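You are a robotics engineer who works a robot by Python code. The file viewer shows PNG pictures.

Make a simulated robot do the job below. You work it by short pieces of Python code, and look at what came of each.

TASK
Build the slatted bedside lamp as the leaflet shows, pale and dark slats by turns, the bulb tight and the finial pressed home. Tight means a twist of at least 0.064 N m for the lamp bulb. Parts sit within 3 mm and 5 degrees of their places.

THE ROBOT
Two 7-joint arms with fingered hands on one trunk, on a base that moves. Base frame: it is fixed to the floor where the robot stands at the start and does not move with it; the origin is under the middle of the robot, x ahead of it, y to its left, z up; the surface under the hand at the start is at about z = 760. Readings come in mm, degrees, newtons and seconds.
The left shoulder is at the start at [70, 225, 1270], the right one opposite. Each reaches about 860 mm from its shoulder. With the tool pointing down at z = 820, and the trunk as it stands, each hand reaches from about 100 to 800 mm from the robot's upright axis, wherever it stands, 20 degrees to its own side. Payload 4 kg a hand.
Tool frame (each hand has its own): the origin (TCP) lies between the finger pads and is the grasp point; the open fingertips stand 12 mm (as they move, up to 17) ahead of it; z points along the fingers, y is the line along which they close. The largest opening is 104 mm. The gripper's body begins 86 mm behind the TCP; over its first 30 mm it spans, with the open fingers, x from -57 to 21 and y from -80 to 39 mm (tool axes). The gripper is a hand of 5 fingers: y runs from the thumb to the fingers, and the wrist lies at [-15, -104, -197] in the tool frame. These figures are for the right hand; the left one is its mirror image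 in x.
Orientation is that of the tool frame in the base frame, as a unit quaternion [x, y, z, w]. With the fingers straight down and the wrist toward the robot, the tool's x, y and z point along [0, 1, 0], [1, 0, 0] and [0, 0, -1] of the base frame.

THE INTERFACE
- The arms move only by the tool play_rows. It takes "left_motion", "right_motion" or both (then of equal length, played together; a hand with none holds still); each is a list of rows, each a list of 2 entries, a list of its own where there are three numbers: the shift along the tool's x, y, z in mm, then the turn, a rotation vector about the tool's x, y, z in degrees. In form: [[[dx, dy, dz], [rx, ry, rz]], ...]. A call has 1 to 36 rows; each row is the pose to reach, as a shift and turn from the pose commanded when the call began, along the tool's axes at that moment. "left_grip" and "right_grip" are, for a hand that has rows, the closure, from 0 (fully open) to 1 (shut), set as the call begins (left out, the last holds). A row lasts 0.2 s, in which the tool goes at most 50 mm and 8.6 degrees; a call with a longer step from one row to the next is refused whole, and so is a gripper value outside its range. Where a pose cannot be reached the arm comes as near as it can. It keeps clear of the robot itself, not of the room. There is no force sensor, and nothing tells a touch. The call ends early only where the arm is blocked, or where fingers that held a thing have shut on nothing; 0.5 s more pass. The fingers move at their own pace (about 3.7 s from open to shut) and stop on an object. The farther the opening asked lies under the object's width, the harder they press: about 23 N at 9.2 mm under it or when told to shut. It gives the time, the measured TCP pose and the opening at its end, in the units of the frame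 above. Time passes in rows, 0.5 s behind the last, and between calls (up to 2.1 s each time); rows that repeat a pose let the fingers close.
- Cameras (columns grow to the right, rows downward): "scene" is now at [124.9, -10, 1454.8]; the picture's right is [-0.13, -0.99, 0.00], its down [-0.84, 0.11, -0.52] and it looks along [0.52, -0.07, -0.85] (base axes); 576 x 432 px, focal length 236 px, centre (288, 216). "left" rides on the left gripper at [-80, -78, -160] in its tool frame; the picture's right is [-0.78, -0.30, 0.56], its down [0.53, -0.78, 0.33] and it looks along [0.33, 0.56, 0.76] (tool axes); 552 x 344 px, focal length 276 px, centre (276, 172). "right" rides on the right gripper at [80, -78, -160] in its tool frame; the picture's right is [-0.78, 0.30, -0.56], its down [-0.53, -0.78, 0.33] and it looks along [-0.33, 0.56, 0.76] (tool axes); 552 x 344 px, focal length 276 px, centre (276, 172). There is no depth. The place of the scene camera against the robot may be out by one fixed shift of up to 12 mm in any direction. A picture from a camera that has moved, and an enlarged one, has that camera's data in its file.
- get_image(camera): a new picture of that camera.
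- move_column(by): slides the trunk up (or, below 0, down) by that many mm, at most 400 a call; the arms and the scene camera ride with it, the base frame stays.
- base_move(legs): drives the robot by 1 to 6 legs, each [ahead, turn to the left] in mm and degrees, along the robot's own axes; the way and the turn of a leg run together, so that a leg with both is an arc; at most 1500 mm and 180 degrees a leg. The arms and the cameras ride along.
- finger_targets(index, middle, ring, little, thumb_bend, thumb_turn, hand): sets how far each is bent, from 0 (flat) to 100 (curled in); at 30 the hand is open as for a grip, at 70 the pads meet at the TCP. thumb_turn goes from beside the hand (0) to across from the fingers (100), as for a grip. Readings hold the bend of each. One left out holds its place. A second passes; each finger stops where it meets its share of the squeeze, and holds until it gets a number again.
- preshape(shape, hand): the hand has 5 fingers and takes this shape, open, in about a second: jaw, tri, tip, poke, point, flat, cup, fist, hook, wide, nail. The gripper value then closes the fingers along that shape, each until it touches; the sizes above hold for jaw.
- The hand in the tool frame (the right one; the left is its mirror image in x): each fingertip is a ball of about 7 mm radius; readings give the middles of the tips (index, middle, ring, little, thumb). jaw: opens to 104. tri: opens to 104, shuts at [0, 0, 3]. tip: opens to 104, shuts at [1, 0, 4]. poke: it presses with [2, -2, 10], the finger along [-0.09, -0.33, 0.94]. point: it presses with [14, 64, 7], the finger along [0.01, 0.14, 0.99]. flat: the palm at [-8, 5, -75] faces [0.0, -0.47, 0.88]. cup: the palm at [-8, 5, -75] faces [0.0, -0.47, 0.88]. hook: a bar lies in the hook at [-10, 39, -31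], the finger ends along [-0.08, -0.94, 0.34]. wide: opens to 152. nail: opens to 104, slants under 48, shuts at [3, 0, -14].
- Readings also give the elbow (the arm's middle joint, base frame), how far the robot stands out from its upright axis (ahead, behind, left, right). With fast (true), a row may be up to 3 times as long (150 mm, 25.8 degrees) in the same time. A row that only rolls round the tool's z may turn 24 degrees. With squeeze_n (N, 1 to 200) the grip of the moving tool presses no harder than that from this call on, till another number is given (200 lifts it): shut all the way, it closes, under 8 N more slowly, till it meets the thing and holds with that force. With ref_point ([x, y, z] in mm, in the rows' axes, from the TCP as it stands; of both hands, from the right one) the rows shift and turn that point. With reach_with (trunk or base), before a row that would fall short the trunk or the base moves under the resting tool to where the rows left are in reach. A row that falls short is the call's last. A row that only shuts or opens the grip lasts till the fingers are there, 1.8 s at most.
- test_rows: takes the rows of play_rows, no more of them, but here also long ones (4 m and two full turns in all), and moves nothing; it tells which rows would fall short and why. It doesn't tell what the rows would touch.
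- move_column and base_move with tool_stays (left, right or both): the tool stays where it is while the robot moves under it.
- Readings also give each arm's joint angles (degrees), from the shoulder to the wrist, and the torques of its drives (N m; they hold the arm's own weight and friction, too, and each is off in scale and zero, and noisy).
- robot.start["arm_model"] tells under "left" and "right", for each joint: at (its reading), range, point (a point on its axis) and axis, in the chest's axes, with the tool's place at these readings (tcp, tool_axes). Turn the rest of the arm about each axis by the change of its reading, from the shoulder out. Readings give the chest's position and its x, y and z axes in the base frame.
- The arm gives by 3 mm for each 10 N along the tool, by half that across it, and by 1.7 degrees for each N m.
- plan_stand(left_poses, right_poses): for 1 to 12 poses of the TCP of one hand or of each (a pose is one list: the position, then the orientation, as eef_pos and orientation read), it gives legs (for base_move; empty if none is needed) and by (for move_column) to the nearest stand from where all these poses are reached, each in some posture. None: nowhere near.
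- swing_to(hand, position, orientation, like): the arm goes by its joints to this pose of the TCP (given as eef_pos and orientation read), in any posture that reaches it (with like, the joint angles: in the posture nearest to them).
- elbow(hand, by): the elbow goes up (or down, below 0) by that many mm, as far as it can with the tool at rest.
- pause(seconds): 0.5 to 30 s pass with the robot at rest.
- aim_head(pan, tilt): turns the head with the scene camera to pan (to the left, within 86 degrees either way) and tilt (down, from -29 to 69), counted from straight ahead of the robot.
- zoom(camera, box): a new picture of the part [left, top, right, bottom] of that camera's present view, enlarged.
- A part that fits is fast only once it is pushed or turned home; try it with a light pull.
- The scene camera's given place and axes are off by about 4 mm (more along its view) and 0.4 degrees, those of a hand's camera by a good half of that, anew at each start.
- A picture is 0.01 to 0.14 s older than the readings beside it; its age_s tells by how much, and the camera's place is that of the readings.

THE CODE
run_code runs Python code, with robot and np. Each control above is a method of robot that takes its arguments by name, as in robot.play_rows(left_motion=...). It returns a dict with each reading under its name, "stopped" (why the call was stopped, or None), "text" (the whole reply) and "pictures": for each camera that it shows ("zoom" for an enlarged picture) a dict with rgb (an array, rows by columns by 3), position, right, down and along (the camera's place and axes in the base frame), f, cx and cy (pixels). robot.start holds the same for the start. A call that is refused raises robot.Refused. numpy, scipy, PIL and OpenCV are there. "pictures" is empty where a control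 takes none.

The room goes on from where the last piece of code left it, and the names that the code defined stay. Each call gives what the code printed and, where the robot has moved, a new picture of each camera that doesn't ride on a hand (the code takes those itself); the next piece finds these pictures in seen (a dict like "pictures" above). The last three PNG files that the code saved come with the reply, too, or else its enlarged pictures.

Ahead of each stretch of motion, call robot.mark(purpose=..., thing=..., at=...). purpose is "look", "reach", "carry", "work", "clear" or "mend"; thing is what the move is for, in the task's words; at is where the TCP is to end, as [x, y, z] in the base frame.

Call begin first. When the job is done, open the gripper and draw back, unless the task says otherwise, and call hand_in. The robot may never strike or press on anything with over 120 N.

Request:
begin()

```text
The code runs in /workdir/runs/start0.
t: 0.0
left_eef_pos: [496.1, 235.7, 1096.8]
left_orientation: [0.708, 0.707, 0.0, 0.0]
left_grip_width: 103.6
left_shape: jaw
left_bend: [30.0, 30.0, 30.0, 30.0, 30.0, 97.0]
left_fingertips: [[-6.2, 58.5, 2.8], [11.3, 59.4, 4.3], [28.0, 59.3, 0.3], [42.7, 57.3, -19.1], [-0.5, -59.2, 2.2]]
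left_joint angles: [36.2, 29.3, -12.6, 126.6, 31.6, -115.0, 29.4]
left_joint torques: [15.49, 3.61, 3.16, 3.48, -0.13, 0.62, -0.08]
left_elbow: [255.9, 381.2, 1045.9]
right_eef_pos: [484.2, -155.4, 1040.8]
right_orientation: [0.707, 0.707, 0.0, 0.0]
right_grip_width: 103.6
right_shape: jaw
right_bend: [30.0, 30.0, 30.0, 30.0, 30.0, 97.0]
right_fingertips: [[6.6, 57.7, 3.4], [-11.0, 59.7, 4.7], [-27.1, 59.3, -0.3], [-43.0, 57.1, -18.8], [-0.2, -59.4, 3.0]]
right_joint angles: [25.7, 7.6, -15.8, 128.2, 4.5, -115.2, 19.0]
right_joint torques: [11.79, 0.82, 1.11, 4.74, -0.15, 0.56, 0.06]
right_elbow: [226.2, -264.6, 983.0]
trunk travel left (down, up): [-765.0, 175.0]
robot x, y, heading: [-2.5, 0.7, -0.3]
stands out: [573.0, 270.0, 456.0, 324.0]
chest position: [0.6, -0.4, 1269.7]
chest axes: [[1.0, 0.0, -0.0002], [0.0, 1.0, -0.0001], [0.0002, 0.0001, 1.0]]
head pan, tilt: [-7.7, 58.4]
at 0 s; pictures: scene
```

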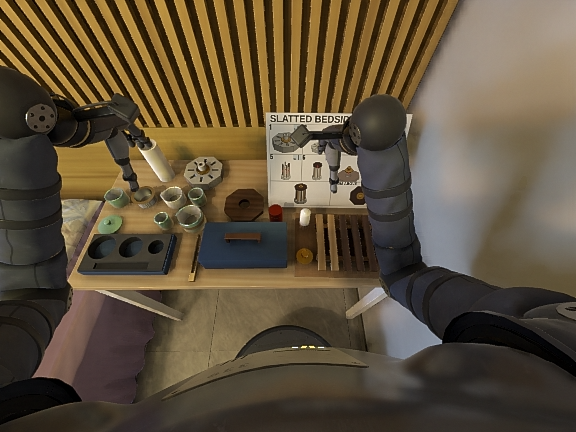

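```python
from PIL import Image
import json
def save(p,name): Image.fromarray(p['rgb']).save(name)
print({k:(v if k not in('pictures','text') else None) for k,v in robot.start.items()})
r=robot.zoom(camera='scene',box=[256,100,416,220]); print(r['text']); 
p=r['pictures']['zoom']; print({k:v for k,v in p.items() if k!='rgb'},p['rgb'].shape); save(p,'z1.png')
l=robot.get_image(camera='left')['pictures']['left']; save(l,'l.png')
rr=robot.get_image(camera='right')['pictures']['right']; save(rr,'r.png')
```

```text
{'stopped': None, 'text': None, 't': 0.0, 'left_eef_pos': [496.1, 235.7, 1096.8], 'left_orientation': [0.708, 0.707, 0.0, 0.0], 'left_grip_width': 103.6, 'left_shape': 'jaw', 'left_bend': [30.0, 30.0, 30.0, 30.0, 30.0, 97.0], 'left_fingertips': [[-6.2, 58.5, 2.8], [11.3, 59.4, 4.3], [28.0, 59.3, 0.3], [42.7, 57.3, -19.1], [-0.5, -59.2, 2.2]], 'left_joint angles': [36.2, 29.3, -12.6, 126.6, 31.6, -115.0, 29.4], 'left_joint torques': [15.49, 3.61, 3.16, 3.48, -0.13, 0.62, -0.08], 'left_elbow': [255.9, 381.2, 1045.9], 'right_eef_pos': [484.2, -155.4, 1040.8], 'right_orientation': [0.707, 0.707, 0.0, 0.0], 'right_grip_width': 103.6, 'right_shape': 'jaw', 'right_bend': [30.0, 30.0, 30.0, 30.0, 30.0, 97.0], 'right_fingertips': [[6.6, 57.7, 3.4], [-11.0, 59.7, 4.7], [-27.1, 59.3, -0.3], [-43.0, 57.1, -18.8], [-0.2, -59.4, 3.0]], 'right_joint angles': [25.7, 7.6, -15.8, 128.2, 4.5, -115.2, 19.0], 'right_joint torques': [11.79, 0.82, 1.11, 4.74, -0.15, 0.56, 0.06], 'right_elbow': [226.2, -264.6, 983.0], 'trunk travel left (down, up)': [-765.0, 175.0], 'robot x, y, heading': [-2.5, 0.7, -0.3], 'stands out': [573.0, 270.0, 456.0, 324.0], 'chest position': [0.6, -0.4, 1269.7], 'chest axes': [[1.0, 0.0, -0.0002], [0.0, 1.0, -0.0001], [0.0002, 0.0001, 1.0]], 'head pan, tilt':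 [-7.7, 58.4], 'pictures': None, 'arm_model': {'left': {'at': [36.22, 29.3, -12.59, 126.57, 31.59, -115.03, 29.36], 'range': [[-66.0, 170.0], [-23.0, 147.0], [-147.0, 147.0], [2.0, 144.0], [-164.0, 164.0], [-115.0, 115.0], [-172.0, 172.0]], 'point': [[69.8, 154.9, 0.1], [69.8, 224.9, 0.1], [120.8, 273.4, -69.5], [256.9, 382.7, -222.2], [312.6, 344.2, -147.0], [391.8, 250.5, 24.4], [424.9, 250.5, -19.5]], 'axis': [[0.0, -1.0, -0.0001], [0.8067, 0.0, 0.591], [-0.5153, -0.4895, 0.7034], [0.1065, -0.851, -0.5142], [-0.3759, 0.4443, -0.8132], [-0.3915, -0.8715, -0.2952], [-0.6019, -0.0001, 0.7985]], 'slides': [False, False, False, False, False, False, False], 'tcp': [496.3, 235.5, -172.8], 'tool_axes': [[-0.0001, 1.0, 0.0], [1.0, 0.0001, 0.0002], [0.0002, 0.0, -1.0]]}, 'right': {'at': [25.68, 7.62, -15.84, 128.21, 4.53, -115.16, 18.99], 'range': [[-66.0, 170.0], [-23.0, 147.0], [-147.0, 147.0], [2.0, 144.0], [-164.0, 164.0], [-115.0, 115.0], [-172.0, 172.0]], 'point': [[69.8, -155.1, 0.1], [69.8, -225.1, 0.1], [112.3, -238.2, -88.4], [229.3, -263.4, -287.0], [289.4, -232.9, -211.5], [379.5, -170.8, -31.4], [412.6, -170.8, -75.3]], 'axis': [[0.0, -1.0, -0.0001], [-0.9011, 0.0, -0.4335], [0.4297, -0.1325, -0.8932], [0.1906, -0.9536, 0.2332], [0.4278, 0.2945, 0.8546], [0.2598, -0.9456, 0.1958], [0.6018, 0.0, -0.7986]], 'slides': [False, False, False, False, False, False, False], 'tcp': [484.0, -155.8, -228.6], 'tool_axes': [[0.0, 1.0, 0.0], [1.0, 0.0, 0.0], [0.0, 0.0, -1.0]]}}}
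3.60 times; it has an f, cx and cy of its own
{'position': array([ 124.9,  -10. , 1454.8]), 'right': array([-1.345e-01, -9.909e-01,  1.000e-04]), 'down': array([-0.8442,  0.1146, -0.5237]), 'along': array([ 0.5189, -0.0705, -0.8519]), 'f': 850.9, 'cx': 115.2, 'cy': 417.6, 'age_s': 0.031} (432, 576, 3)
at 0 s; pictures: z1.png, l.png, r.png
```

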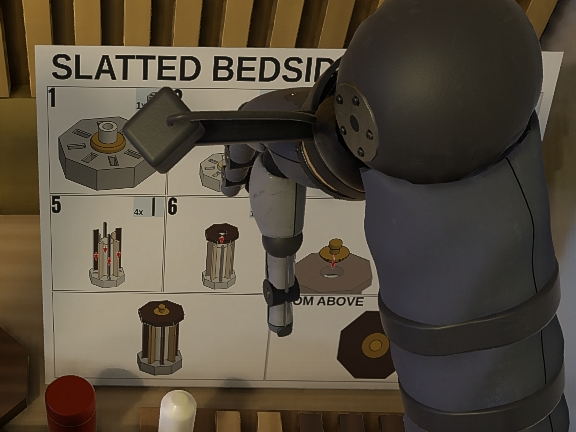

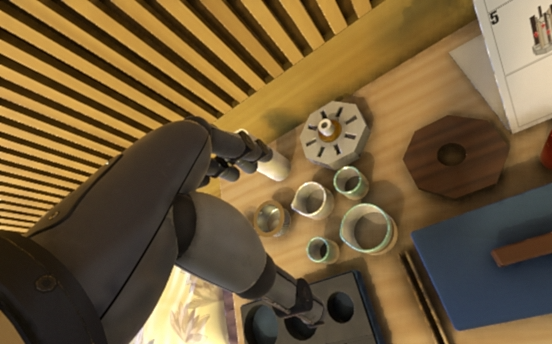

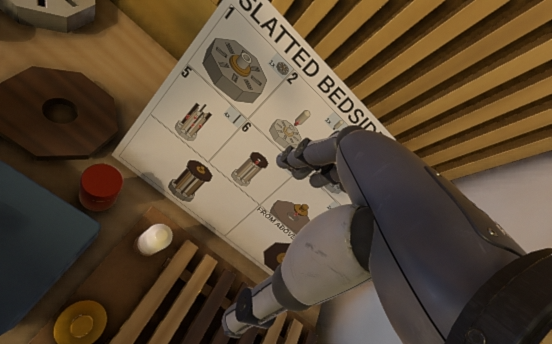

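```python
def Z(cam,box,name=None):
    p=robot.zoom(camera=cam,box=[int(b) for b in box])['pictures']['zoom']
    if name: save(p,name)
    return p
a=Z('scene',[170,140,266,212],'z1.png')
b=Z('scene',[284,200,388,278],'z2.png')
c=Z('scene',[70,130,290,295],'z3.png')
```

```text
at 0 s; pictures: z1.png, z2.png, z3.png
```

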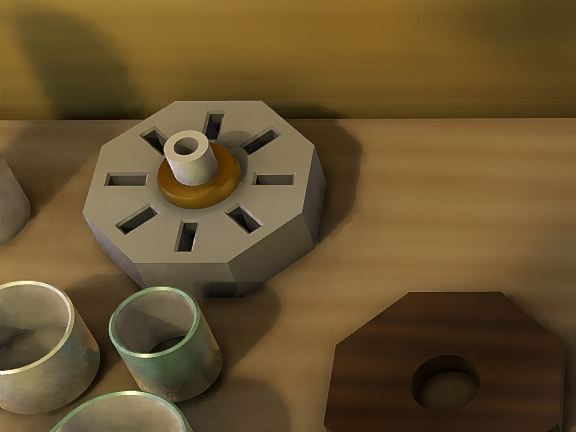

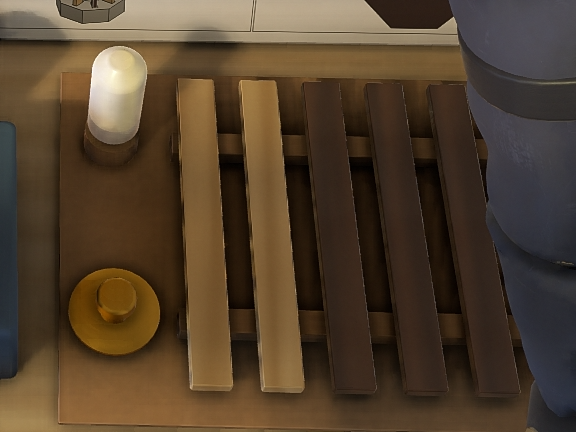

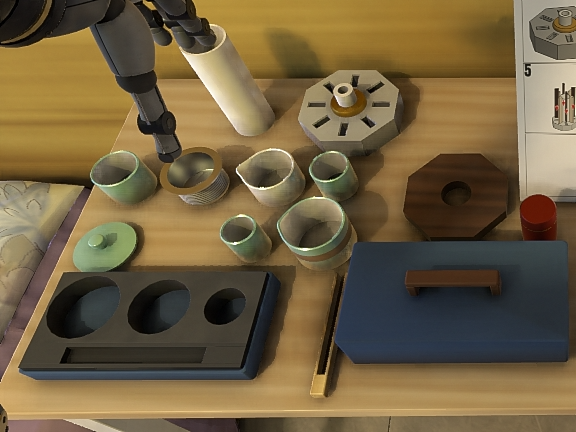

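```python
d=Z('left',[285,85,385,175],'z1.png')
e=Z('right',[170,20,350,160],'z2.png')
f_=Z('right',[150,100,330,240],'z3.png')
```

```text
at 0 s; pictures: z1.png, z2.png, z3.png
```

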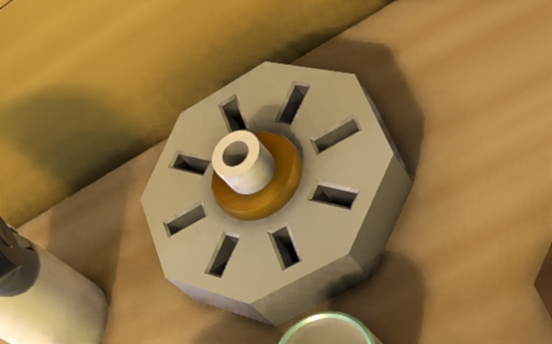

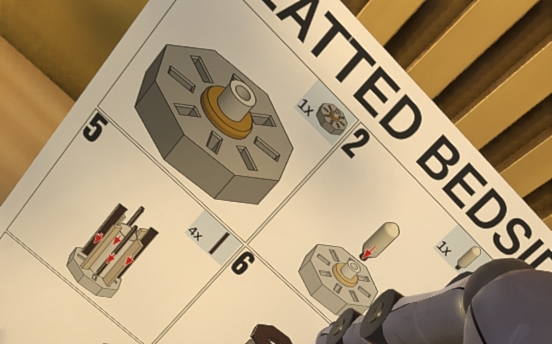

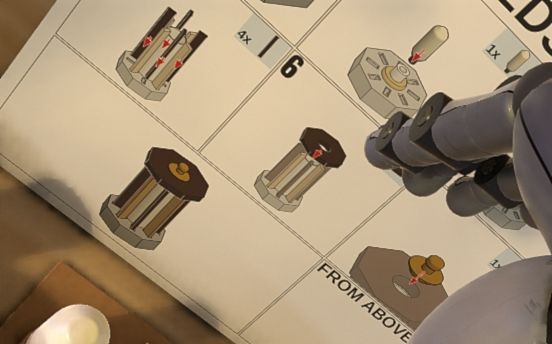

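```python
from scipy.spatial.transform import Rotation as Rot, Slerp
import cv2
def ray(p,u,v):
    d=np.array(p['along'])+(u-p['cx'])/p['f']*np.array(p['right'])+(v-p['cy'])/p['f']*np.array(p['down'])
    return np.array(p['position'],float), d/np.linalg.norm(d)
def onz(p,u,v,z):
    o,d=ray(p,u,v); return o+d*(z-o[2])/d[2]
def proj(p,X):
    X=np.asarray(X,float)-np.array(p['position'])
    zz=X@np.array(p['along'])
    return np.stack([p['cx']+p['f']*(X@np.array(p['right']))/zz,p['cy']+p['f']*(X@np.array(p['down']))/zz],-1)
def tri(*obs):
    A=np.zeros((3,3));B=np.zeros(3);rs=[]
    for p,u,v in obs:
        o,d=ray(p,u,v);M=np.eye(3)-np.outer(d,d);A+=M;B+=M@o;rs.append((o,M))
    X=np.linalg.solve(A,B)
    return X,[round(float(np.linalg.norm(M@(X-o))),2) for o,M in rs]
np.set_printoptions(precision=2,suppress=True,linewidth=160)
print('socket top',tri((a,186,146),(d,235,153)))
for s,l_ in [((175,101),(266,62)),((261,101),(356,74)),((314,146),(393,151)),((303,212),(349,255)),((228,263),(250,303)),((132,263),(166,277)),((83,212),(141,199))]:
    print(tri((a,*s),(d,*l_)))
g1=Z('scene',[266,150,330,198],'z1.png')
g2=Z('right',[255,95,345,155],'z2.png')
g3=Z('scene',[318,160,382,208],'z3.png')
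```

```text
socket top (array([733.49, 207.85, 858.38]), [0.32, 0.32])
(array([659.91, 172.01, 970.29]), [7.75, 7.75])
(array([671.  , 144.18, 940.08]), [4.7, 4.7])
(array([677.9 , 138.66, 888.74]), [16.61, 16.61])
(array([682.84, 168.57, 832.64]), [25.55, 25.55])
(array([751.9 , 242.73, 722.79]), [21.36, 21.36])
(array([869.91, 331.97, 610.25]), [0.37, 0.37])
(array([763.84, 279.12, 806.57]), [19.93, 19.93])
at 0 s; pictures: z1.png, z2.png, z3.png
```

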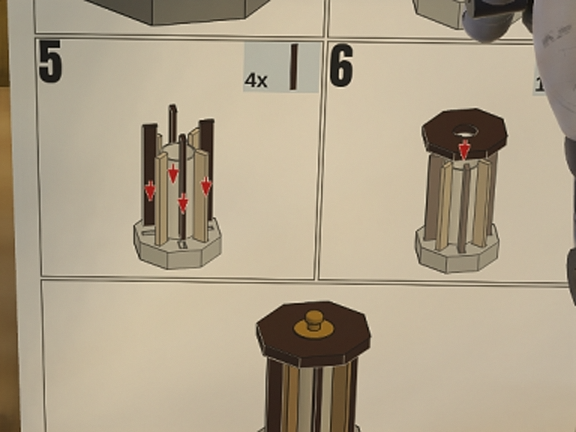

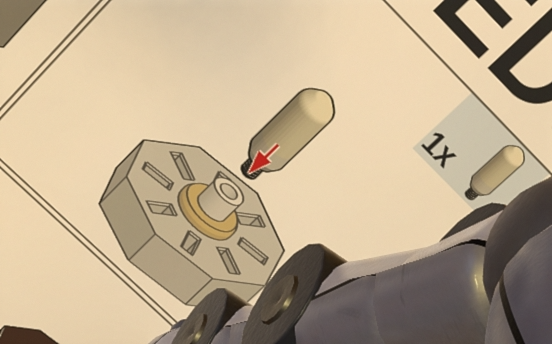

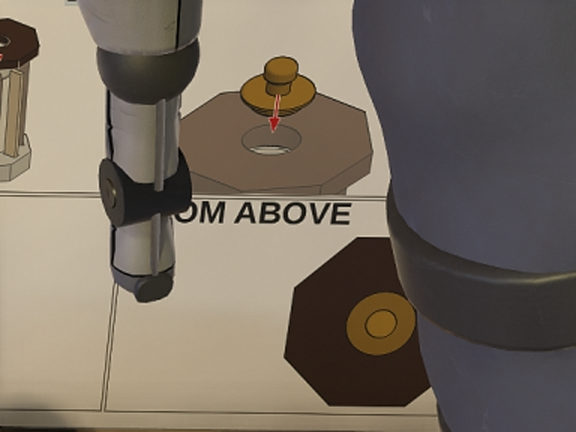

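```python
S=[(175,101),(261,101),(314,146),(303,212),(228,263),(132,263),(83,212),(102,146)]
L=[(266,62),(356,74),(393,151),(349,255),(250,303),(166,277),(141,199),(178,110)]
for s in S: print(onz(a,*s,800))
print()
for s in L: print(onz(d,*s,800))
print({k:v for k,v in d.items() if k!='rgb'})
for i in range(8): print(tri((a,*S[i]),(d,*L[(i-1)%8])))
```

```text
[834.13 238.19 800.  ]
[826.73 183.61 800.  ]
[782.67 149.59 800.  ]
[728.75 155.68 800.  ]
[694.68 199.09 800.  ]
[702.32 255.35 800.  ]
[746.67 287.79 800.  ]
[800.51 281.11 800.  ]

[818.36 177.11 800.  ]
[775.67 143.31 800.  ]
[723.67 149.98 800.  ]
[687.86 193.27 800.  ]
[695.51 246.41 800.  ]
[737.62 279.76 800.  ]
[791.37 273.32 800.  ]
[828.47 231.32 800.  ]
{'position': array([ 419.5,  155.1, 1255.4]), 'right': array([-0.3 , -0.78, -0.56]), 'down': array([-0.78,  0.54, -0.33]), 'along': array([ 0.55,  0.33, -0.76]), 'f': 1056.8, 'cx': 50.5, 'cy': 332.5, 'age_s': 0.036}
(array([799.64, 226.03, 831.96]), [0.11, 0.11])
(array([793.37, 175.14, 829.9 ]), [1.05, 1.05])
(array([756.42, 143.64, 825.43]), [0.6, 0.6])
(array([709.51, 150.29, 821.02]), [0.13, 0.13])
(array([673.39, 191.24, 824.51]), [0.04, 0.04])
(array([674.56, 240.98, 832.8 ]), [1.53, 1.53])
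(array([709.58, 269.38, 839.54]), [0.6, 0.6])
(array([756.88, 262.34, 842.26]), [0.02, 0.02])
at 0 s; pictures: none, as the robot has not moved
```

```python
np.set_printoptions(precision=2,suppress=True,linewidth=160)
cs=Z('scene',[212,180,276,228],'z1.png')
cl=Z('left',[385,105,530,205],'z2.png')
cr=Z('right',[0,0,200,170],'z3.png')
print(cs['rgb'].shape,cl['rgb'].shape,cr['rgb'].shape)
```

```text
(432, 576, 3) (344, 552, 3) (344, 552, 3)
at 0 s; pictures: z1.png, z2.png, z3.png
```

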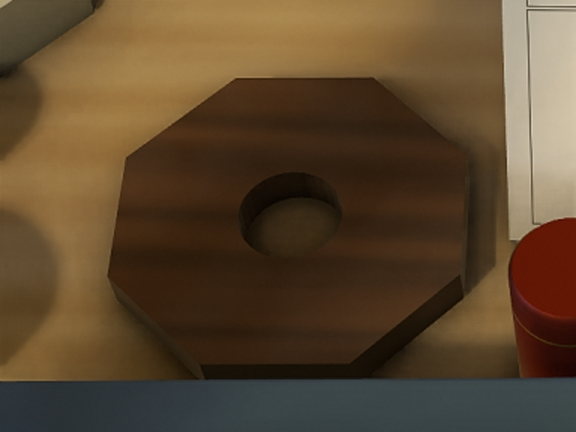

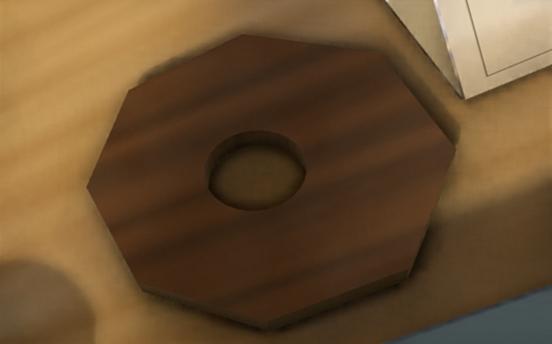

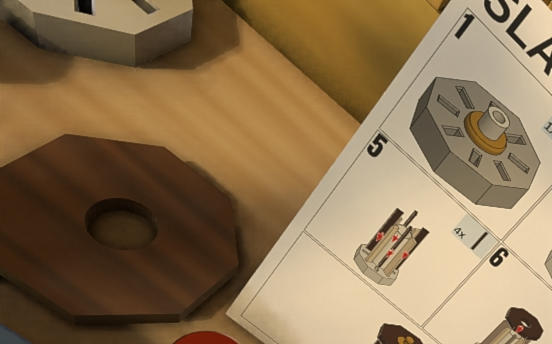

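```python
CS=[(237,78),(373,77),(467,157),(464,275),(351,363),(200,364),(108,276),(126,157)]
CL=[(243,34),(381,51),(456,148),(409,271),(264,322),(141,288),(87,187),(128,90)]
CR=[(65,134),(164,147),(234,198),(239,265),(181,314),(74,315)]
for s in CS: print(onz(cs,*s,775))
print()
for s in CL: print(onz(cl,*s,775))
print()
for s in CR: print(onz(cr,*s,775))
print('leaflet corner',tri((cs,510,240),(cl,465,99),(cr,226,314)))
```

```text
[678.79  96.92 775.  ]
[671.92  42.47 775.  ]
[627.03   8.1  775.  ]
[571.91  13.75 775.  ]
[538.75  58.42 775.  ]
[545.85 113.93 775.  ]
[589.67 147.96 775.  ]
[645.1  141.27 775.  ]

[664.4   35.11 775.  ]
[621.23   0.39 775.  ]
[567.23   7.73 775.  ]
[531.57  51.97 775.  ]
[539.64 107.27 775.  ]
[578.85 140.04 775.  ]
[637.15 132.91 775.  ]
[671.46  90.05 775.  ]

[628.88 133.44 775.  ]
[662.39  90.4  775.  ]
[658.07  34.91 775.  ]
[612.37   2.08 775.  ]
[558.93   8.89 775.  ]
[525.55  52.63 775.  ]
leaflet corner (array([581.15,  -8.19, 774.94]), [4.8, 2.5, 7.05])
at 0 s; pictures: none, as the robot has not moved
```

```python
import time
br=Z('right',[100,195,220,270],'z1.png')
fr=Z('right',[30,255,170,344],'z2.png')
sr=Z('right',[130,225,320,344],'z3.png')
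```

```text
at 0 s; pictures: z1.png, z2.png, z3.png
```

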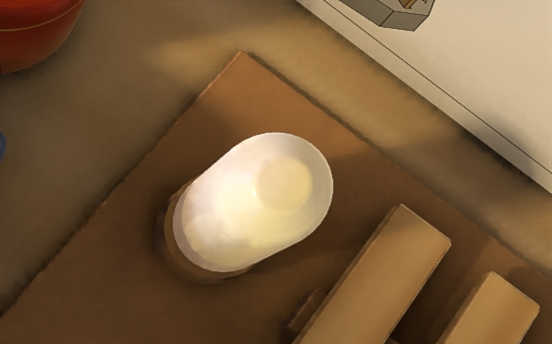

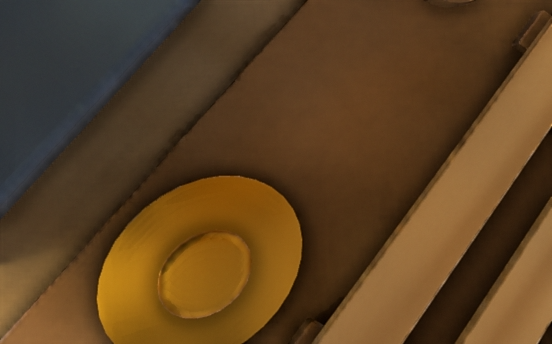

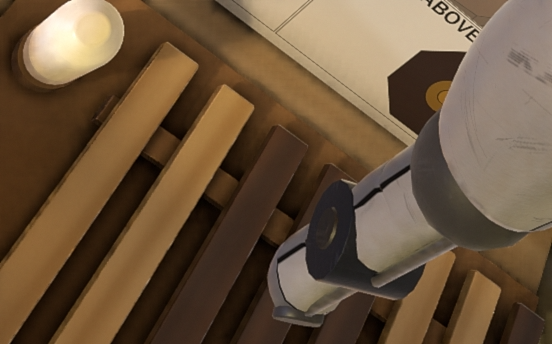

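```python
ts=Z('scene',[120,130,196,187],'z1.png')
bs=Z('scene',[284,202,332,238],'z2.png')
fs=Z('scene',[292,240,344,279],'z3.png')
```

```text
at 0 s; pictures: z1.png, z2.png, z3.png
```

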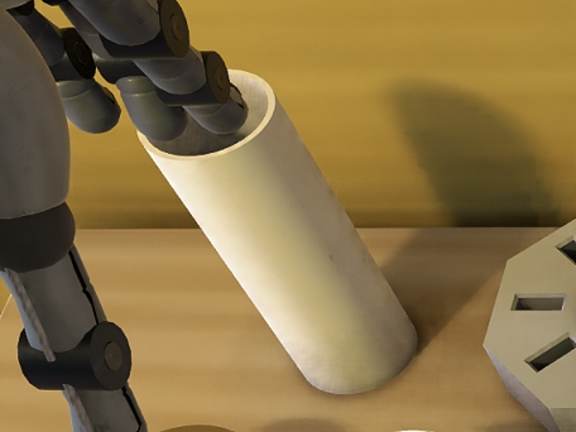

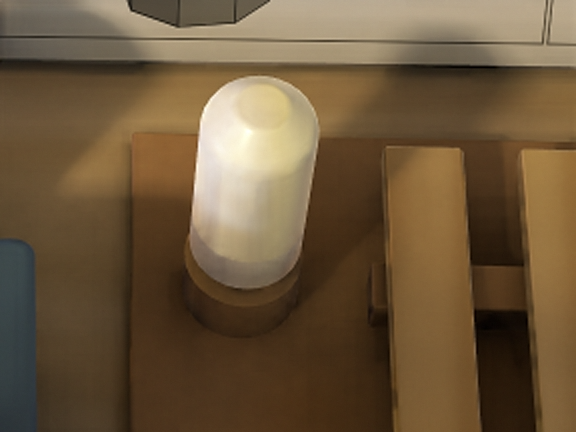

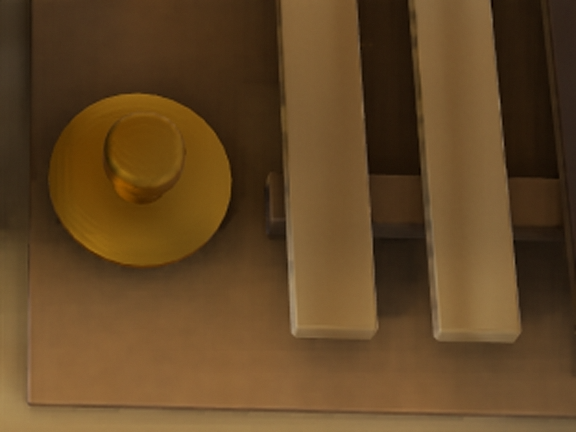

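```python
def sh(p,dv):
    q=dict(p); q['position']=np.array(p['position'])+np.array(dv); return q
off=[-10,-7,0]
print('mat corner',tri((sh(bs,off),133,132),(br,242,51)))
print('slat1 far-left',tri((sh(bs,off),386,147),(br,401,204)))
print('slat1 far-right',tri((sh(bs,off),461,149),(br,451,241)))
print('slat2 far-left',tri((sh(bs,off),523,150),(br,493,271)))
print('bulb top',tri((sh(bs,off),263,105),(br,284,182)))
print('finial top',tri((sh(fs,off),145,150),(fr,204,275)))
for nm,p,pts,z in [('slat near',fs,[(296,326),(374,328),(439,332),(518,333)],785),('slat far',bs,[(386,147),(461,149),(523,150)],785),
   ('bulb holder base',bs,[(241,337),(185,295),(297,295)],763),('mat',fs,[(28,404),(570,414)],763),
   ('tube base',ts,[(350,394),(307,378),(417,335)],760),('table',c,[(0,418),(570,416),(140,78),(510,78)],760)]:
    print(nm,[onz(sh(p,off),*q,z) for q in pts])
for z in (900,910,920,930): print(z,[onz(sh(ts,off),*q,z) for q in [(138,132),(275,97),(190,158)]])
for s in [(138,292),(232,297),(320,235)]: print(onz(sh(a,off),*s,760))
for z in (795,800,805):print([onz(sh(a,off),*s,z) for s in [(132,263),(228,263),(303,212)]])
for z in (830,840,850):print(onz(sh(a,off),186,146,z))
print(np.mean([onz(sh(a,off),*s,800) for s in S],0))
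```

```text
mat corner (array([537.66, -97.82, 775.25]), [0.93, 0.93])
slat1 far-left (array([ 514.62, -163.77,  788.74]), [1.97, 1.97])
slat1 far-right (array([ 512.06, -184.37,  786.91]), [2.25, 2.25])
slat2 far-left (array([ 510.09, -201.74,  785.53]), [2.24, 2.24])
bulb top (array([ 486.81, -119.54,  862.53]), [1.89, 1.89])
finial top (array([ 379.74, -102.71,  795.1 ]), [1.74, 1.74])
slat near [array([ 329.32, -136.7 ,  785.  ]), array([ 326.02, -156.96,  785.  ]), array([ 322.65, -173.68,  785.  ]), array([ 319.59, -194.23,  785.  ])]
slat far [array([ 517.03, -166.62,  785.  ]), array([ 513.58, -187.18,  785.  ]), array([ 510.94, -204.21,  785.  ])]
bulb holder base [array([ 474.82, -119.7 ,  763.  ]), array([ 489.99, -106.49,  763.  ]), array([ 485.79, -137.41,  763.  ])]
mat [array([324.87, -65.1 , 763.  ]), array([ 302.69, -208.35,  763.  ])]
tube base [array([749.87, 362.1 , 760.  ]), array([763.41, 384.88, 760.  ]), array([785.13, 333.35, 760.  ])]
table [array([374.96, 584.68, 760.  ]), array([292.36, -40.24, 760.  ]), array([891.74, 548.44, 760.  ]), array([815.  , -17.39, 760.  ])]
900 [array([787.86, 398.49, 900.  ]), array([802.85, 341.9 , 900.  ]), array([767.97, 372.78, 900.  ])]
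910 [array([775.74, 391.  , 910.  ]), array([790.45, 335.43, 910.  ]), array([756.2 , 365.75, 910.  ])]
920 [array([763.61, 383.51, 920.  ]), array([778.05, 328.96, 920.  ]), array([744.43, 358.73, 920.  ])]
930 [array([751.48, 376.02, 930.  ]), array([765.65, 322.49, 930.  ]), array([732.66, 351.7 , 930.  ])]
[703.64 259.13 760.  ]
[691.86 201.31 760.  ]
[734.78 147.82 760.  ]
[array([696.73, 250.38, 795.  ]), array([689.04, 193.69, 795.  ]), array([723.37, 149.94, 795.  ])]
[array([692.32, 248.35, 800.  ]), array([684.68, 192.09, 800.  ]), array([718.75, 148.68, 800.  ])]
[array([687.91, 246.32, 805.  ]), array([680.33, 190.49, 805.  ]), array([714.14, 147.41, 805.  ])]
[752.81 211.05 830.  ]
[742.6 207.4 840. ]
[732.39 203.75 850.  ]
[754.56 211.8  800.  ]
at 0 s; pictures: none, as the robot has not moved
```

```python
ws=Z('scene',[180,85,290,167],'z1.png')
wl=Z('left',[250,0,490,150],'z2.png')
wr=Z('right',[80,0,300,110],'z3.png')
```

```text
at 0 s; pictures: z1.png, z2.png, z3.png
```

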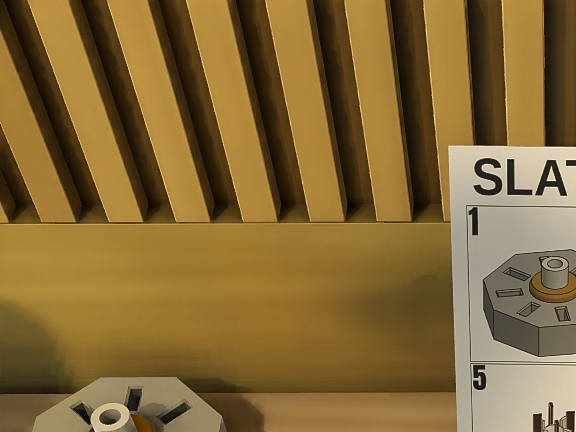

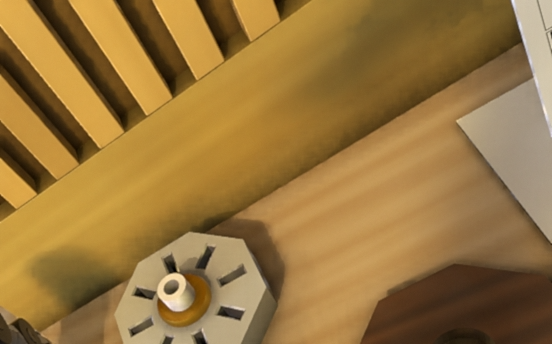

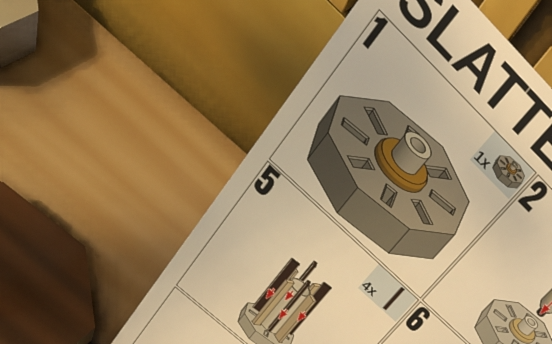

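```python
def plane(p,a_,b_):
    o,d1=ray(p,*a_);_,d2=ray(p,*b_);n=np.cross(d1,d2);n/=np.linalg.norm(n);return n,n@o
P1=plane(sh(ws,off),(0,223),(445,222));P2=plane(wl,(0,221),(310,3))
for y in (200,300):
    A=np.array([P1[0],P2[0],[0,1,0]]);print(np.linalg.solve(A,[P1[1],P2[1],y]))
o,dd=ray(wr,335,5); print(o+dd*(P1[1]-P1[0]@o)/(P1[0]@dd), o+dd*(P2[1]-P2[0]@o)/(P2[0]@dd))
print('leaflet 1 corner',tri((sh(ws,off),467,206),(wr,381,11)))
print('leaflet 5 corner',tri((sh(ws,off),471,365),(wr,268,163)))
for zz in (850,880,900,920): print(zz,[onz(sh(ws,off),u,222,zz) for u in (41,108,176,243,310,377)],[onz(wl,*q,zz) for q in [(58,177),(101,149),(147,116),(197,80),(250,43)]])

AM=robot.start['arm_model']
def fk(hand,q):
    m=AM[hand];R=np.eye(3);t=np.zeros(3);pts=[];axs=[]
    for i in range(7):
        p=np.array(m['point'][i]);ax=np.array(m['axis'][i]);ax=ax/np.linalg.norm(ax)
        pts.append(R@p+t);axs.append(R@ax)
        th=np.radians(q[i]-m['at'][i]);K=np.array([[0,-ax[2],ax[1]],[ax[2],0,-ax[0]],[-ax[1],ax[0],0]])
        Ri=np.eye(3)+np.sin(th)*K+(1-np.cos(th))*K@K
        t=R@(p-Ri@p)+t;R=R@Ri
    return R@np.array(m['tcp'])+t,R@np.array(m['tool_axes']).T,np.array(pts),np.array(axs)
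print(fk('left',AM['left']['at']))
print(fk('left',[0,0,0,0,0,0,0]))
```

```text
[826.73 200.   929.34]
[834.57 300.   933.47]
[1007.36   29.93  773.13] [909.53  12.82 842.44]
leaflet 1 corner (array([716.46, -41.06, 996.48]), [3.31, 3.31])
leaflet 5 corner (array([649.5 , -35.46, 941.49]), [2.04, 2.04])
850 [array([939.62, 265.83, 850.  ]), array([932.91, 216.3 , 850.  ]), array([926.09, 166.04, 850.  ]), array([919.38, 116.52, 850.  ]), array([912.66,  66.99, 850.  ]), array([905.95,  17.47, 850.  ])] [array([934.98, 250.91, 850.  ]), array([925.77, 201.44, 850.  ]), array([919.92, 150.65, 850.  ]), array([914.12,  99.09, 850.  ]), array([907.23,  48.83, 850.  ])]
880 [array([898.72, 251.8 , 880.  ]), array([892.33, 204.73, 880.  ]), array([885.86, 156.96, 880.  ]), array([879.47, 109.89, 880.  ]), array([873.09,  62.83, 880.  ]), array([866.71,  15.76, 880.  ])] [array([896.83, 243.82, 880.  ]), array([888.3 , 198.01, 880.  ]), array([882.88, 150.98, 880.  ]), array([877.52, 103.23, 880.  ]), array([871.14,  56.69, 880.  ])]
900 [array([871.44, 242.44, 900.  ]), array([865.28, 197.02, 900.  ]), array([859.03, 150.91, 900.  ]), array([852.87, 105.48, 900.  ]), array([846.71,  60.05, 900.  ]), array([840.55,  14.62, 900.  ])] [array([871.4 , 239.09, 900.  ]), array([863.32, 195.73, 900.  ]), array([858.2, 151.2, 900. ]), array([853.12, 105.99, 900.  ]), array([847.08,  61.94, 900.  ])]
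920 [array([844.17, 233.09, 920.  ]), array([838.23, 189.3 , 920.  ]), array([832.21, 144.86, 920.  ]), array([826.27, 101.06, 920.  ]), array([820.33,  57.27, 920.  ]), array([814.39,  13.48, 920.  ])] [array([845.97, 234.37, 920.  ]), array([838.35, 193.44, 920.  ]), array([833.51, 151.42, 920.  ]), array([828.71, 108.76, 920.  ]), array([823.02,  67.18, 920.  ])]
(array([ 496.3,  235.5, -172.8]), array([[-0.,  1.,  0.],
       [ 1.,  0.,  0.],
       [ 0.,  0., -1.]]), array([[  69.8,  154.9,    0.1],
       [  69.8,  224.9,    0.1],
       [ 120.8,  273.4,  -69.5],
       [ 256.9,  382.7, -222.2],
       [ 312.6,  344.2, -147. ],
       [ 391.8,  250.5,   24.4],
       [ 424.9,  250.5,  -19.5]]), array([[ 0.  , -1.  , -0.  ],
       [ 0.81,  0.  ,  0.59],
       [-0.52, -0.49,  0.7 ],
       [ 0.11, -0.85, -0.51],
       [-0.38,  0.44, -0.81],
       [-0.39, -0.87, -0.3 ],
       [-0.6 , -0.  ,  0.8 ]]))
(array([  34.68,  210.01, -860.29]), array([[-0. ,  0.8, -0.6],
       [ 1. ,  0. , -0. ],
       [ 0. , -0.6, -0.8]]), array([[  69.8 ,  154.9 ,    0.1 ],
       [  69.8 ,  224.9 ,    0.1 ],
       [  69.82,  224.97,  -98.88],
       [  89.87,  225.01, -329.93],
       [  69.88,  225.  , -429.13],
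       [  69.92,  224.99, -639.92],
       [  69.93,  225.  , -694.9 ]]), array([[ 0., -1., -0.],
       [ 1.,  0.,  0.],
       [-0., -0.,  1.],
       [ 0., -1., -0.],
       [-0., -0.,  1.],
       [ 0., -1., -0.],
       [-0., -0.,  1.]]))
at 0 s; pictures: none, as the robot has not moved
```

```python
sc0=robot.start['pictures']['scene']
nW=np.array([np.cos(np.radians(-7.7)),np.sin(np.radians(-7.7)),0]); dW=nW@np.array([862,212,0])
tW=np.array([-nW[1],nW[0],0])
def onplane(p,u,v,n,dd):
    o,d_=ray(p,u,v);return o+d_*(dd-n@o)/(n@d_)
for q in [(408,108),(459,0)]:
    X=onplane(sh(sc0,off),*q,nW,dW);print('corner',X,X@tW)
for q in [(362,320),(366,348)]:
    X=onz(sh(sc0,off),*q,0);print('floor/wall',X,X@tW)
print('legs',onz(sc0,349,316,0),onz(sc0,180,317,0),'bed',onz(sc0,155,340,50),onz(sc0,135,400,50))
print('slat8',np.array([400,-425,0])@tW)
from scipy.optimize import least_squares
def Rdown(psi):
    c_,s_=np.cos(np.radians(psi)),np.sin(np.radians(psi))
    return np.array([[-s_,c_,0],[c_,s_,0],[0,0,-1.]])
def Rz(a_): return Rot.from_euler('z',a_,degrees=True).as_matrix()
def Ry(a_): return Rot.from_euler('y',a_,degrees=True).as_matrix()
def Rx(a_): return Rot.from_euler('x',a_,degrees=True).as_matrix()
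def ik(hand,p,R,q0,stand=(0,0,0,1270)):
    Rb=Rz(stand[2]);pc=Rb.T@(np.array(p,float)-[stand[0],stand[1],stand[3]]);Rc=Rb.T@R
    rg=np.array(AM[hand]['range']);lo=rg[:,0]+2;hi=rg[:,1]-2;q0=np.clip(q0,lo+.1,hi-.1)
    def f(q):
        t,Rt,_,_=fk(hand,q)
        return np.r_[t-pc,300*Rot.from_matrix(Rc.T@Rt).as_rotvec(),0.01*(q-q0)]
    s=least_squares(f,q0,bounds=(lo,hi),max_nfev=60)
    return s.x,np.linalg.norm(s.fun[:6]),Rb@fk(hand,s.x)[2][3]+[stand[0],stand[1],stand[3]]
for st in [(100,0,0,1270),(140,0,0,1270)]:
    print('stand',st)
    q=np.array(AM['left']['at'])
    for nm,p,R in [('bulb',(487,-120,840),Rdown(-50)),('screw',(757,212,900),Rdown(0)),('screw',(757,212,900),Rdown(65)),('screw',(757,212,900),Rdown(0)),('screw',(757,212,900),Rdown(-100)),
       ('tube',(772,357,1070),Rdown(-10)),('slotfar',(802,206,1000),Rdown(-98)@Ry(20)),('slot',(793,239,1000),Rdown(-53)),('slot',(784,176,1000),Rdown(37)),('ho',(560,80,1060),Rdown(-53)),('ho',(560,80,1060),Rdown(-8)),('cap',(635,97,770),Rdown(37)),('finial',(380,-103,790),Rdown(-90))]:
        q,e_,el=ik('left',p,R,q,st);print(' L',nm,q.round(0),round(e_,1),el.round(0))
    q=np.array(AM['right']['at'])
    for nm,p,R in [('ready',(420,-330,950),Rdown(82)),('s1',(420,-160,782),Rdown(82)),('s8',(385,-425,782),Rdown(82)),('hoA',(560,80,975),Rz(-45)@Rdown(82)@Ry(90)),('s1',(420,-160,782),Rdown(82)),('hoB',(560,80,955),Rdown(82)@Ry(-90))]:
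        q,e_,el=ik('right',p,R,q,st);print(' R',nm,q.round(0),round(e_,1),el.round(0),R[:,0],R[:,2])
```

```text
corner [ 765.24 -503.68  978.43] -396.6096745351992
corner [ 765.29 -503.3  1251.27] -396.2203946674415
floor/wall [ 256.59 -460.95   -0.  ] -422.4124529638375
floor/wall [ 118.89 -440.94    0.  ] -421.03702427093504
legs [ 297.14 -386.39    0.  ] [421.99 573.11  -0.  ] bed [314.12 672.16  50.  ] [ 67.88 726.11  50.  ]
slat8 -367.5733857114886
stand (100, 0, 0, 1270)
 L bulb [ 20.   5. -59. 102.  12. -71.  14.] 0.0 [291. 236. 963.]
 L screw [ 37.  22. -29.  81.  20. -71.  24.] 0.0 [ 370.  339. 1033.]
 L screw [ 45.   5. -30.  63. -12. -99.  83.] 0.0 [ 417.  245. 1051.]
 L screw [ 38.  24. -33.  81.  22. -70.  27.] 0.0 [ 373.  349. 1040.]
 L screw [  72.   10.  -51.    7.   88.  -87. -110.] 6.7 [ 485.  270. 1182.]
 L tube [ 90.  20. -64.   4.  83. -69. -31.] 91.7 [ 486.  323. 1279.]
 L slotfar [ 70.  27. -56.  45.  97. -75. -97.] 0.0 [ 457.  362. 1179.]
 L slot [ 69.  34. -58.  55.  88. -67. -42.] 0.0 [ 438.  394. 1177.]
 L slot [ 64.  20. -58.  74.  23. -94.  75.] 0.0 [ 458.  322. 1141.]
 L ho [ 55.  41. -52. 122.  65. -79.  15.] 0.0 [ 389.  431. 1134.]
 L ho [  54.   30.  -54.  129.   36. -106.   61.] 0.0 [ 414.  378. 1108.]
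 L cap [ 36.  16. -68.  81.   3. -88.  97.] 0.0 [ 367.  298. 1015.]
 L finial [  51.   17. -104.  104.   40.  -42.   10.] 0.0 [ 417.  302. 1064.]
 R ready [  -7.   32.   27.  121.   79. -113.  -66.] 0.0 [ 152. -406.  994.] [-0.99  0.14  0.  ] [ 0.  0. -1.]
 R s1 [-14.  14.  -2. 113.  48. -87. -73.] 0.0 [ 113. -302.  954.] [-0.99  0.14  0.  ] [ 0.  0. -1.]
 R s8 [ -18.   32.   27.   92.   72.  -97. -102.] 0.0 [ 102. -405. 1001.] [-0.99  0.14  0.  ] [ 0.  0. -1.]
 R hoA [ 17. -13.   3.  75.  76. -89.   2.] 0.1 [ 285. -150.  969.] [-0.  0.  1.] [-0.6  0.8 -0. ]
 R s1 [-12.  28. -14. 113.  56. -75. -63.] 0.0 [ 130. -375.  978.] [-0.99  0.14  0.  ] [ 0.  0. -1.]
 R hoB [ -20.  -12.  -33.  106.    1.   -5. -112.] 0.0 [  77. -144.  963.] [-0.  0. -1.] [ 0.99 -0.14 -0.  ]
stand (140, 0, 0, 1270)
 L bulb [ 16.   7. -63. 108.   8. -73.  18.] 0.0 [312. 245. 956.]
 L screw [ 31.  25. -29.  92.  20. -74.  28.] 0.0 [ 381.  358. 1021.]
 L screw [  38.    7.  -29.   76.  -15. -105.   81.] 0.0 [ 427.  254. 1023.]
 L screw [ 31.  26. -30.  92.  20. -74.  28.] 0.0 [ 382.  360. 1022.]
 L screw [ 55.  18. -28.  42.  70. -95. -94.] 0.0 [ 479.  321. 1104.]
 L tube [ 44.  31.  -5.  87.  38. -93.  -5.] 0.0 [ 422.  395. 1082.]
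 L slotfar [ 53.  22. -21.  63.  69. -91. -91.] 0.0 [ 468.  343. 1100.]
 L slot [ 49.  23. -14.  70.  55. -88. -42.] 0.0 [ 454.  347. 1083.]
 L slot [  42.    2.  -20.   85.  -14. -102.   48.] 0.0 [ 446.  231. 1039.]
 L ho [  30.   13.  -19.  131.   45. -112.   -2.] 0.0 [386. 294. 999.]
 L ho [  50.   29.  -52.  137.   33. -113.   63.] 0.0 [ 444.  369. 1087.]
 L cap [ 31.  18. -67.  89.  -1. -92.  98.] 0.0 [ 383.  310. 1001.]
 L finial [  52.   15. -110.  109.   31.  -43.   22.] 0.0 [ 461.  295. 1066.]
 R ready [ -16.   30.   33.  127.   82. -113.  -67.] 0.0 [ 151. -401.  996.] [-0.99  0.14  0.  ] [ 0.  0. -1.]
 R s1 [-21.  12.  -0. 119.  47. -87. -75.] 0.0 [ 112. -295.  962.] [-0.99  0.14  0.  ] [ 0.  0. -1.]
 R s8 [ -25.   29.   31.   96.   73.  -97. -104.] 0.0 [ 106. -397. 1007.] [-0.99  0.14  0.  ] [ 0.  0. -1.]
 R hoA [ 10. -11.  -3.  84.  80. -86.   5.] 0.0 [ 286. -163.  954.] [-0.  0.  1.] [-0.6  0.8 -0. ]
 R s1 [-18.  33. -15. 119.  56. -70. -61.] 0.0 [ 141. -400.  998.] [-0.99  0.14  0.  ] [ 0.  0. -1.]
 R hoB [ -27.  -11.  -35.  109.    0.   -3. -114.] 0.0 [  80. -149.  976.] [-0.  0. -1.] [ 0.99 -0.14 -0.  ]
at 0 s; pictures: none, as the robot has not moved
```

```python
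TA=-7.7
RT=Rz(TA)
def W(n,t,z): return RT@np.array([n,t,z],float)
def T(X): return RT.T@np.asarray(X,float)
def RD(psi): return Rdown(psi+TA)
def jac(hand,q):
    t,R,pts,axs=fk(hand,q)
    J=np.zeros((6,7));J[:3]=np.cross(axs,t-pts).T;J[3:]=300*axs.T
    return t,R,pts,J*np.pi/180
def ik2(hand,p,R,q0,stand,it=60):
    Rb=Rz(stand[2]);o=np.array([stand[0],stand[1],stand[3]]);pc=Rb.T@(np.array(p,float)-o);Rc=Rb.T@R
    rg=np.array(AM[hand]['range']);lo=rg[:,0]+3;hi=rg[:,1]-3;q0=np.clip(q0,lo+.1,hi-.1)
    Wn=np.array([0,1,0.3,0,0,0,0])*0.02;qn=np.array([0,15,-20,0,0,0,0])
    def f(q):
        t,Rt,_,_=fk(hand,q)
        return np.r_[t-pc,300*Rot.from_matrix(Rt@Rc.T).as_rotvec(),Wn*(q-qn)]
    def jf(q): return np.vstack([jac(hand,q)[3],np.diag(Wn)])
    s=least_squares(f,q0,jac=jf,bounds=(lo,hi),max_nfev=it)
    return s.x,np.linalg.norm(s.fun[:6]),Rb@fk(hand,s.x)[2][3]+o
def RHO(az): return Rz(az)@RD(-90)@Ry(90)
print(T(RHO(0)))
def evalstand(n,t,h,z):
    o=W(n,t,0);st=(o[0],o[1],h+TA,z);print('stand',n,t,h,z)
    q=np.array([30,20,-20,90,20,-80,20.])
    for nm,p,R in [('bulb',(499,-54,840),RD(-60)),('screw',(722,312,900),RD(70)),('screw',(722,312,900),RD(-100)),
       ('tube',(717,457,900),RD(0)),('slotfar',(767,312,960),RD(-90)@Ry(20)),('slot',(754,280,1000),RD(45)),('ho45',(600,220,1030),RD(45)),('ho-90',(560,160,1030),RD(-90)),('ho-45',(560,160,1030),RD(-45)),('cap',(616,181,770),RD(45)),('finial',(390,-51,790),RD(-90))]:
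        q_,e_,el=ik2('left',W(*p),R,q,st);print(' L',nm,q_.round(0),round(e_,1),T(el).round(0))
    q=np.array([10,15,-20,100,-40,-90,90.])
    for nm,p,R in [('s8',(420,-368,782),RD(-90)),('s1',(420,-102,782),RD(-90)),('s1up',(420,-102,850),RD(-90)),('ho45',(600,220,945),RHO(45)),('ho90',(560,160,945),RHO(90)),('ho135',(560,160,945),RHO(135))]:
        q,e_,el=ik2('right',W(*p),R,q,st);print(' R',nm,q.round(0),round(e_,1),T(el).round(0))
evalstand(120,100,0,1350)
evalstand(120,160,0,1350)
print(robot.test_rows(right_motion=[[[-50,-50,50],[0,0,90]]]))
```

```text
[[ 0. -0.  1.]
 [-0. -1. -0.]
 [ 1.  0. -0.]]
stand 120 100 0 1350
 L bulb [ 21.   2. -64.  85.  17. -55.   4.] 0.0 [ 315.  319. 1044.]
 L screw [ 34.   5. -29.  67. -18. -97.  90.] 0.0 [ 387.  343. 1086.]
 L screw [  52.   16.  -29.   33.   69.  -88. -103.] 0.0 [ 452.  407. 1166.]
 L tube [ 18.  18.   5.  81.  20. -64.  -8.] 0.0 [ 308.  427. 1059.]
 L slotfar [ 45.  29. -37.  62.  79. -67. -89.] 0.0 [ 409.  477. 1154.]
 L slot [ 40.  10. -34.  80.  -7. -98.  69.] 0.0 [ 414.  371. 1111.]
 L ho45 [  15.   -8.  -26.  113.  -39. -112.   51.] 0.0 [ 293.  269. 1041.]
 L ho-90 [ 27.  17. -26. 108.  60. -98. -44.] 0.0 [ 349.  411. 1073.]
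 L ho-45 [ 16.  15. -26. 123.  29. -92.  -4.] 0.0 [ 297.  399. 1046.]
 L cap [ 19.   2. -49.  68. -21. -81.  96.] 0.0 [ 312.  324. 1043.]
 L finial [ 11.   3. -64.  84.  31. -54. -34.] 0.0 [ 262.  327. 1028.]
 R s8 [-20.  21.   5.  98. -16. -80.  95.] 0.1 [ 104. -244. 1054.]
 R s1 [  -7.   13.  -37.   99.  -24. -108.  125.] 0.0 [ 163. -187. 1026.]
 R s1up [ -14.    4.  -27.  112.  -38. -112.  107.] 0.0 [ 129. -137. 1025.]
 R ho45 [ -7.  -8. -42.  87. -90. -33. 169.] 54.9 [ 164.  -66. 1026.]
 R ho90 [ -1.  13. -34.  83. -47.  26. 145.] 0.0 [ 202. -189. 1026.]
 R ho135 [ 33.  10. -53.  43. -45.  73. 152.] 0.0 [ 381. -167. 1083.]
stand 120 160 0 1350
 L bulb [ 27.  -6. -71.  74.  16. -52.  11.] 0.0 [ 342.  330. 1062.]
 L screw [  37.    0.  -36.   62.  -15. -100.   97.] 0.0 [ 404.  375. 1098.]
 L screw [ 52.  15. -41.  37.  78. -82. -96.] 0.0 [ 455.  455. 1165.]
 L tube [ 18.  17.  -4.  85.  16. -64.   3.] 0.0 [ 305.  479. 1055.]
 L slotfar [ 43.  22. -33.  65.  69. -68. -84.] 0.0 [ 415.  499. 1136.]
 L slot [  45.    6.  -43.   75.   -3. -100.   77.] 0.0 [ 434.  408. 1129.]
 L ho45 [  16.  -15.  -31.  106.  -44. -112.   55.] 0.0 [ 296.  289. 1052.]
 L ho-90 [ 31.  13. -35. 105.  58. -93. -38.] 0.0 [ 372.  450. 1082.]
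 L ho-45 [ 23.  13. -39. 119.  26. -89.   7.] 0.0 [ 333.  448. 1059.]
 L cap [ 24.  -5. -55.  58. -20. -82. 101.] 0.0 [ 333.  340. 1056.]
 L finial [ 17.  -5. -72.  74.  31. -50. -27.] 0.0 [ 293.  339. 1039.]
 R s8 [-17.  18.  17.  92. -15. -73.  83.] 0.0 [ 115. -174. 1047.]
 R s1 [ -13.   14.  -26.  102.  -26. -101.  116.] 0.0 [ 134. -139. 1033.]
 R s1up [ -14.   15.  -24.  115.  -28. -111.  109.] 0.0 [ 130. -141. 1034.]
 R ho45 [-12.  -5. -34.  94. -90. -24. 169.] 50.5 [ 136.  -25. 1026.]
 R ho90 [ -5.  15. -23.  85. -56.  35. 153.] 0.0 [ 180. -141. 1028.]
 R ho135 [ 30.  14. -43.  46. -51.  80. 154.] 0.0 [ 365. -134. 1078.]
{'stopped': None, 'text': 'every row is in reach\nright fingertips at the last pose, as now bent (base frame): [[440.0, -264.0, 988.0], [423.0, -265.0, 987.0], [406.0, -265.0, 991.0], [391.0, -263.0, 1010.0], [434.0, -147.0, 989.0]]', 'every row is in reach': '', 'right fingertips at the last pose, as now bent (base frame)': [[440.0, -264.0, 988.0], [423.0, -265.0, 987.0], [406.0, -265.0, 991.0], [391.0, -263.0, 1010.0], [434.0, -147.0, 989.0]], 'pictures': {}}
at 0 s; pictures: scene
```

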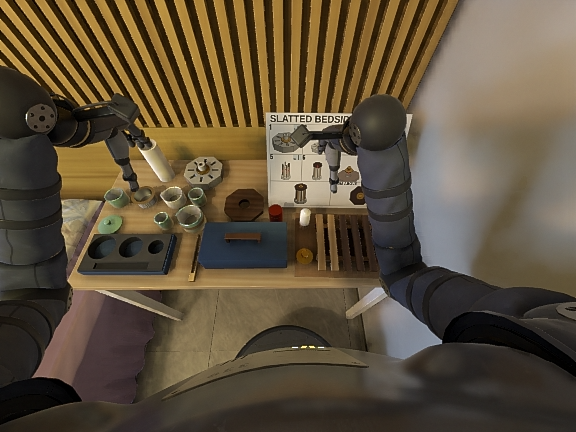

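```python
import pickle
state={'r':robot.start}
def pose(hand,r=None):
    r=r or state['r'];return np.array(r[hand+'_eef_pos'],float),Rot.from_quat(r[hand+'_orientation']).as_matrix()
MOS={}
def mosaic(cam,name,n=4):
    w,h=(576,432) if cam=='scene' else (552,344)
    big=np.zeros((h*n,w*n,3),np.uint8)
    for i in range(n):
        for j in range(n):
            p=Z(cam,[j*w//n,i*h//n,(j+1)*w//n,(i+1)*h//n])
            big[i*h:(i+1)*h,j*w:(j+1)*w]=p['rgb']
            if i==0 and j==0: m=dict(p)
    m['rgb']=big;m['cam']=cam;m['read']={k:v for k,v in state['r'].items() if k not in('pictures','arm_model')}
    MOS[name]=m;return m
t0=time.time()
for cam in ('scene','left','right'):
    m=mosaic(cam,cam[0]+'0');print({k:(v.tolist() if hasattr(v,'tolist') else v) for k,v in m.items() if k not in('rgb','read')},time.time()-t0)
print(robot.get_image(camera='left').keys())
def crop(m,box,name=None,scale=1,gain=1):
    x0,y0,x1,y1=[int(v) for v in box];q=dict(m);im=np.array(Image.fromarray(m['rgb']).crop((x0,y0,x1,y1)))
    if scale!=1: im=cv2.resize(im,None,fx=scale,fy=scale,interpolation=cv2.INTER_CUBIC if scale>1 else cv2.INTER_AREA)
    if gain!=1: im=(255*(im/255.)**(1/gain)).astype(np.uint8)
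    q['rgb']=im;q['f']=m['f']*scale;q['cx']=(m['cx']-x0)*scale;q['cy']=(m['cy']-y0)*scale
    if name: save(q,name)
    return q
crop(MOS['s0'],[1000,300,2000,1400],'z1.png',gain=1.4)
crop(MOS['r0'],[700,400,2208,1376],'z2.png',0.8,gain=1.4)
crop(MOS['l0'],[0,0,2208,1376],'z3.png',0.55,gain=1.4);
```

```text
{'position': [124.9, -10.0, 1454.8], 'right': [-0.1345, -0.9909, 0.0001], 'down': [-0.8442, 0.1146, -0.5237], 'along': [0.5189, -0.0705, -0.8519], 'f': 945.5, 'cx': 1152.0, 'cy': 864.0, 'age_s': 0.031, 'cam': 'scene'} 7.7258620262146
{'position': [419.5, 155.1, 1255.4], 'right': [-0.2977, -0.7761, -0.556], 'down': [-0.777, 0.5353, -0.3313], 'along': [0.5546, 0.3335, -0.7624], 'f': 1106.0, 'cx': 1104.0, 'cy': 688.0, 'age_s': 0.036, 'cam': 'left'} 13.97697901725769
{'position': [406.5, -75.2, 1198.8], 'right': [0.2957, -0.7766, 0.5562], 'down': [-0.7781, -0.5336, -0.3313], 'along': [0.5541, -0.3347, -0.7622], 'f': 1106.0, 'cx': 1104.0, 'cy': 688.0, 'age_s': 0.04, 'cam': 'right'} 20.120768070220947
dict_keys(['stopped', 'text', 'taken', 'pictures'])
at 0 s; pictures: z1.png, z2.png, z3.png
```

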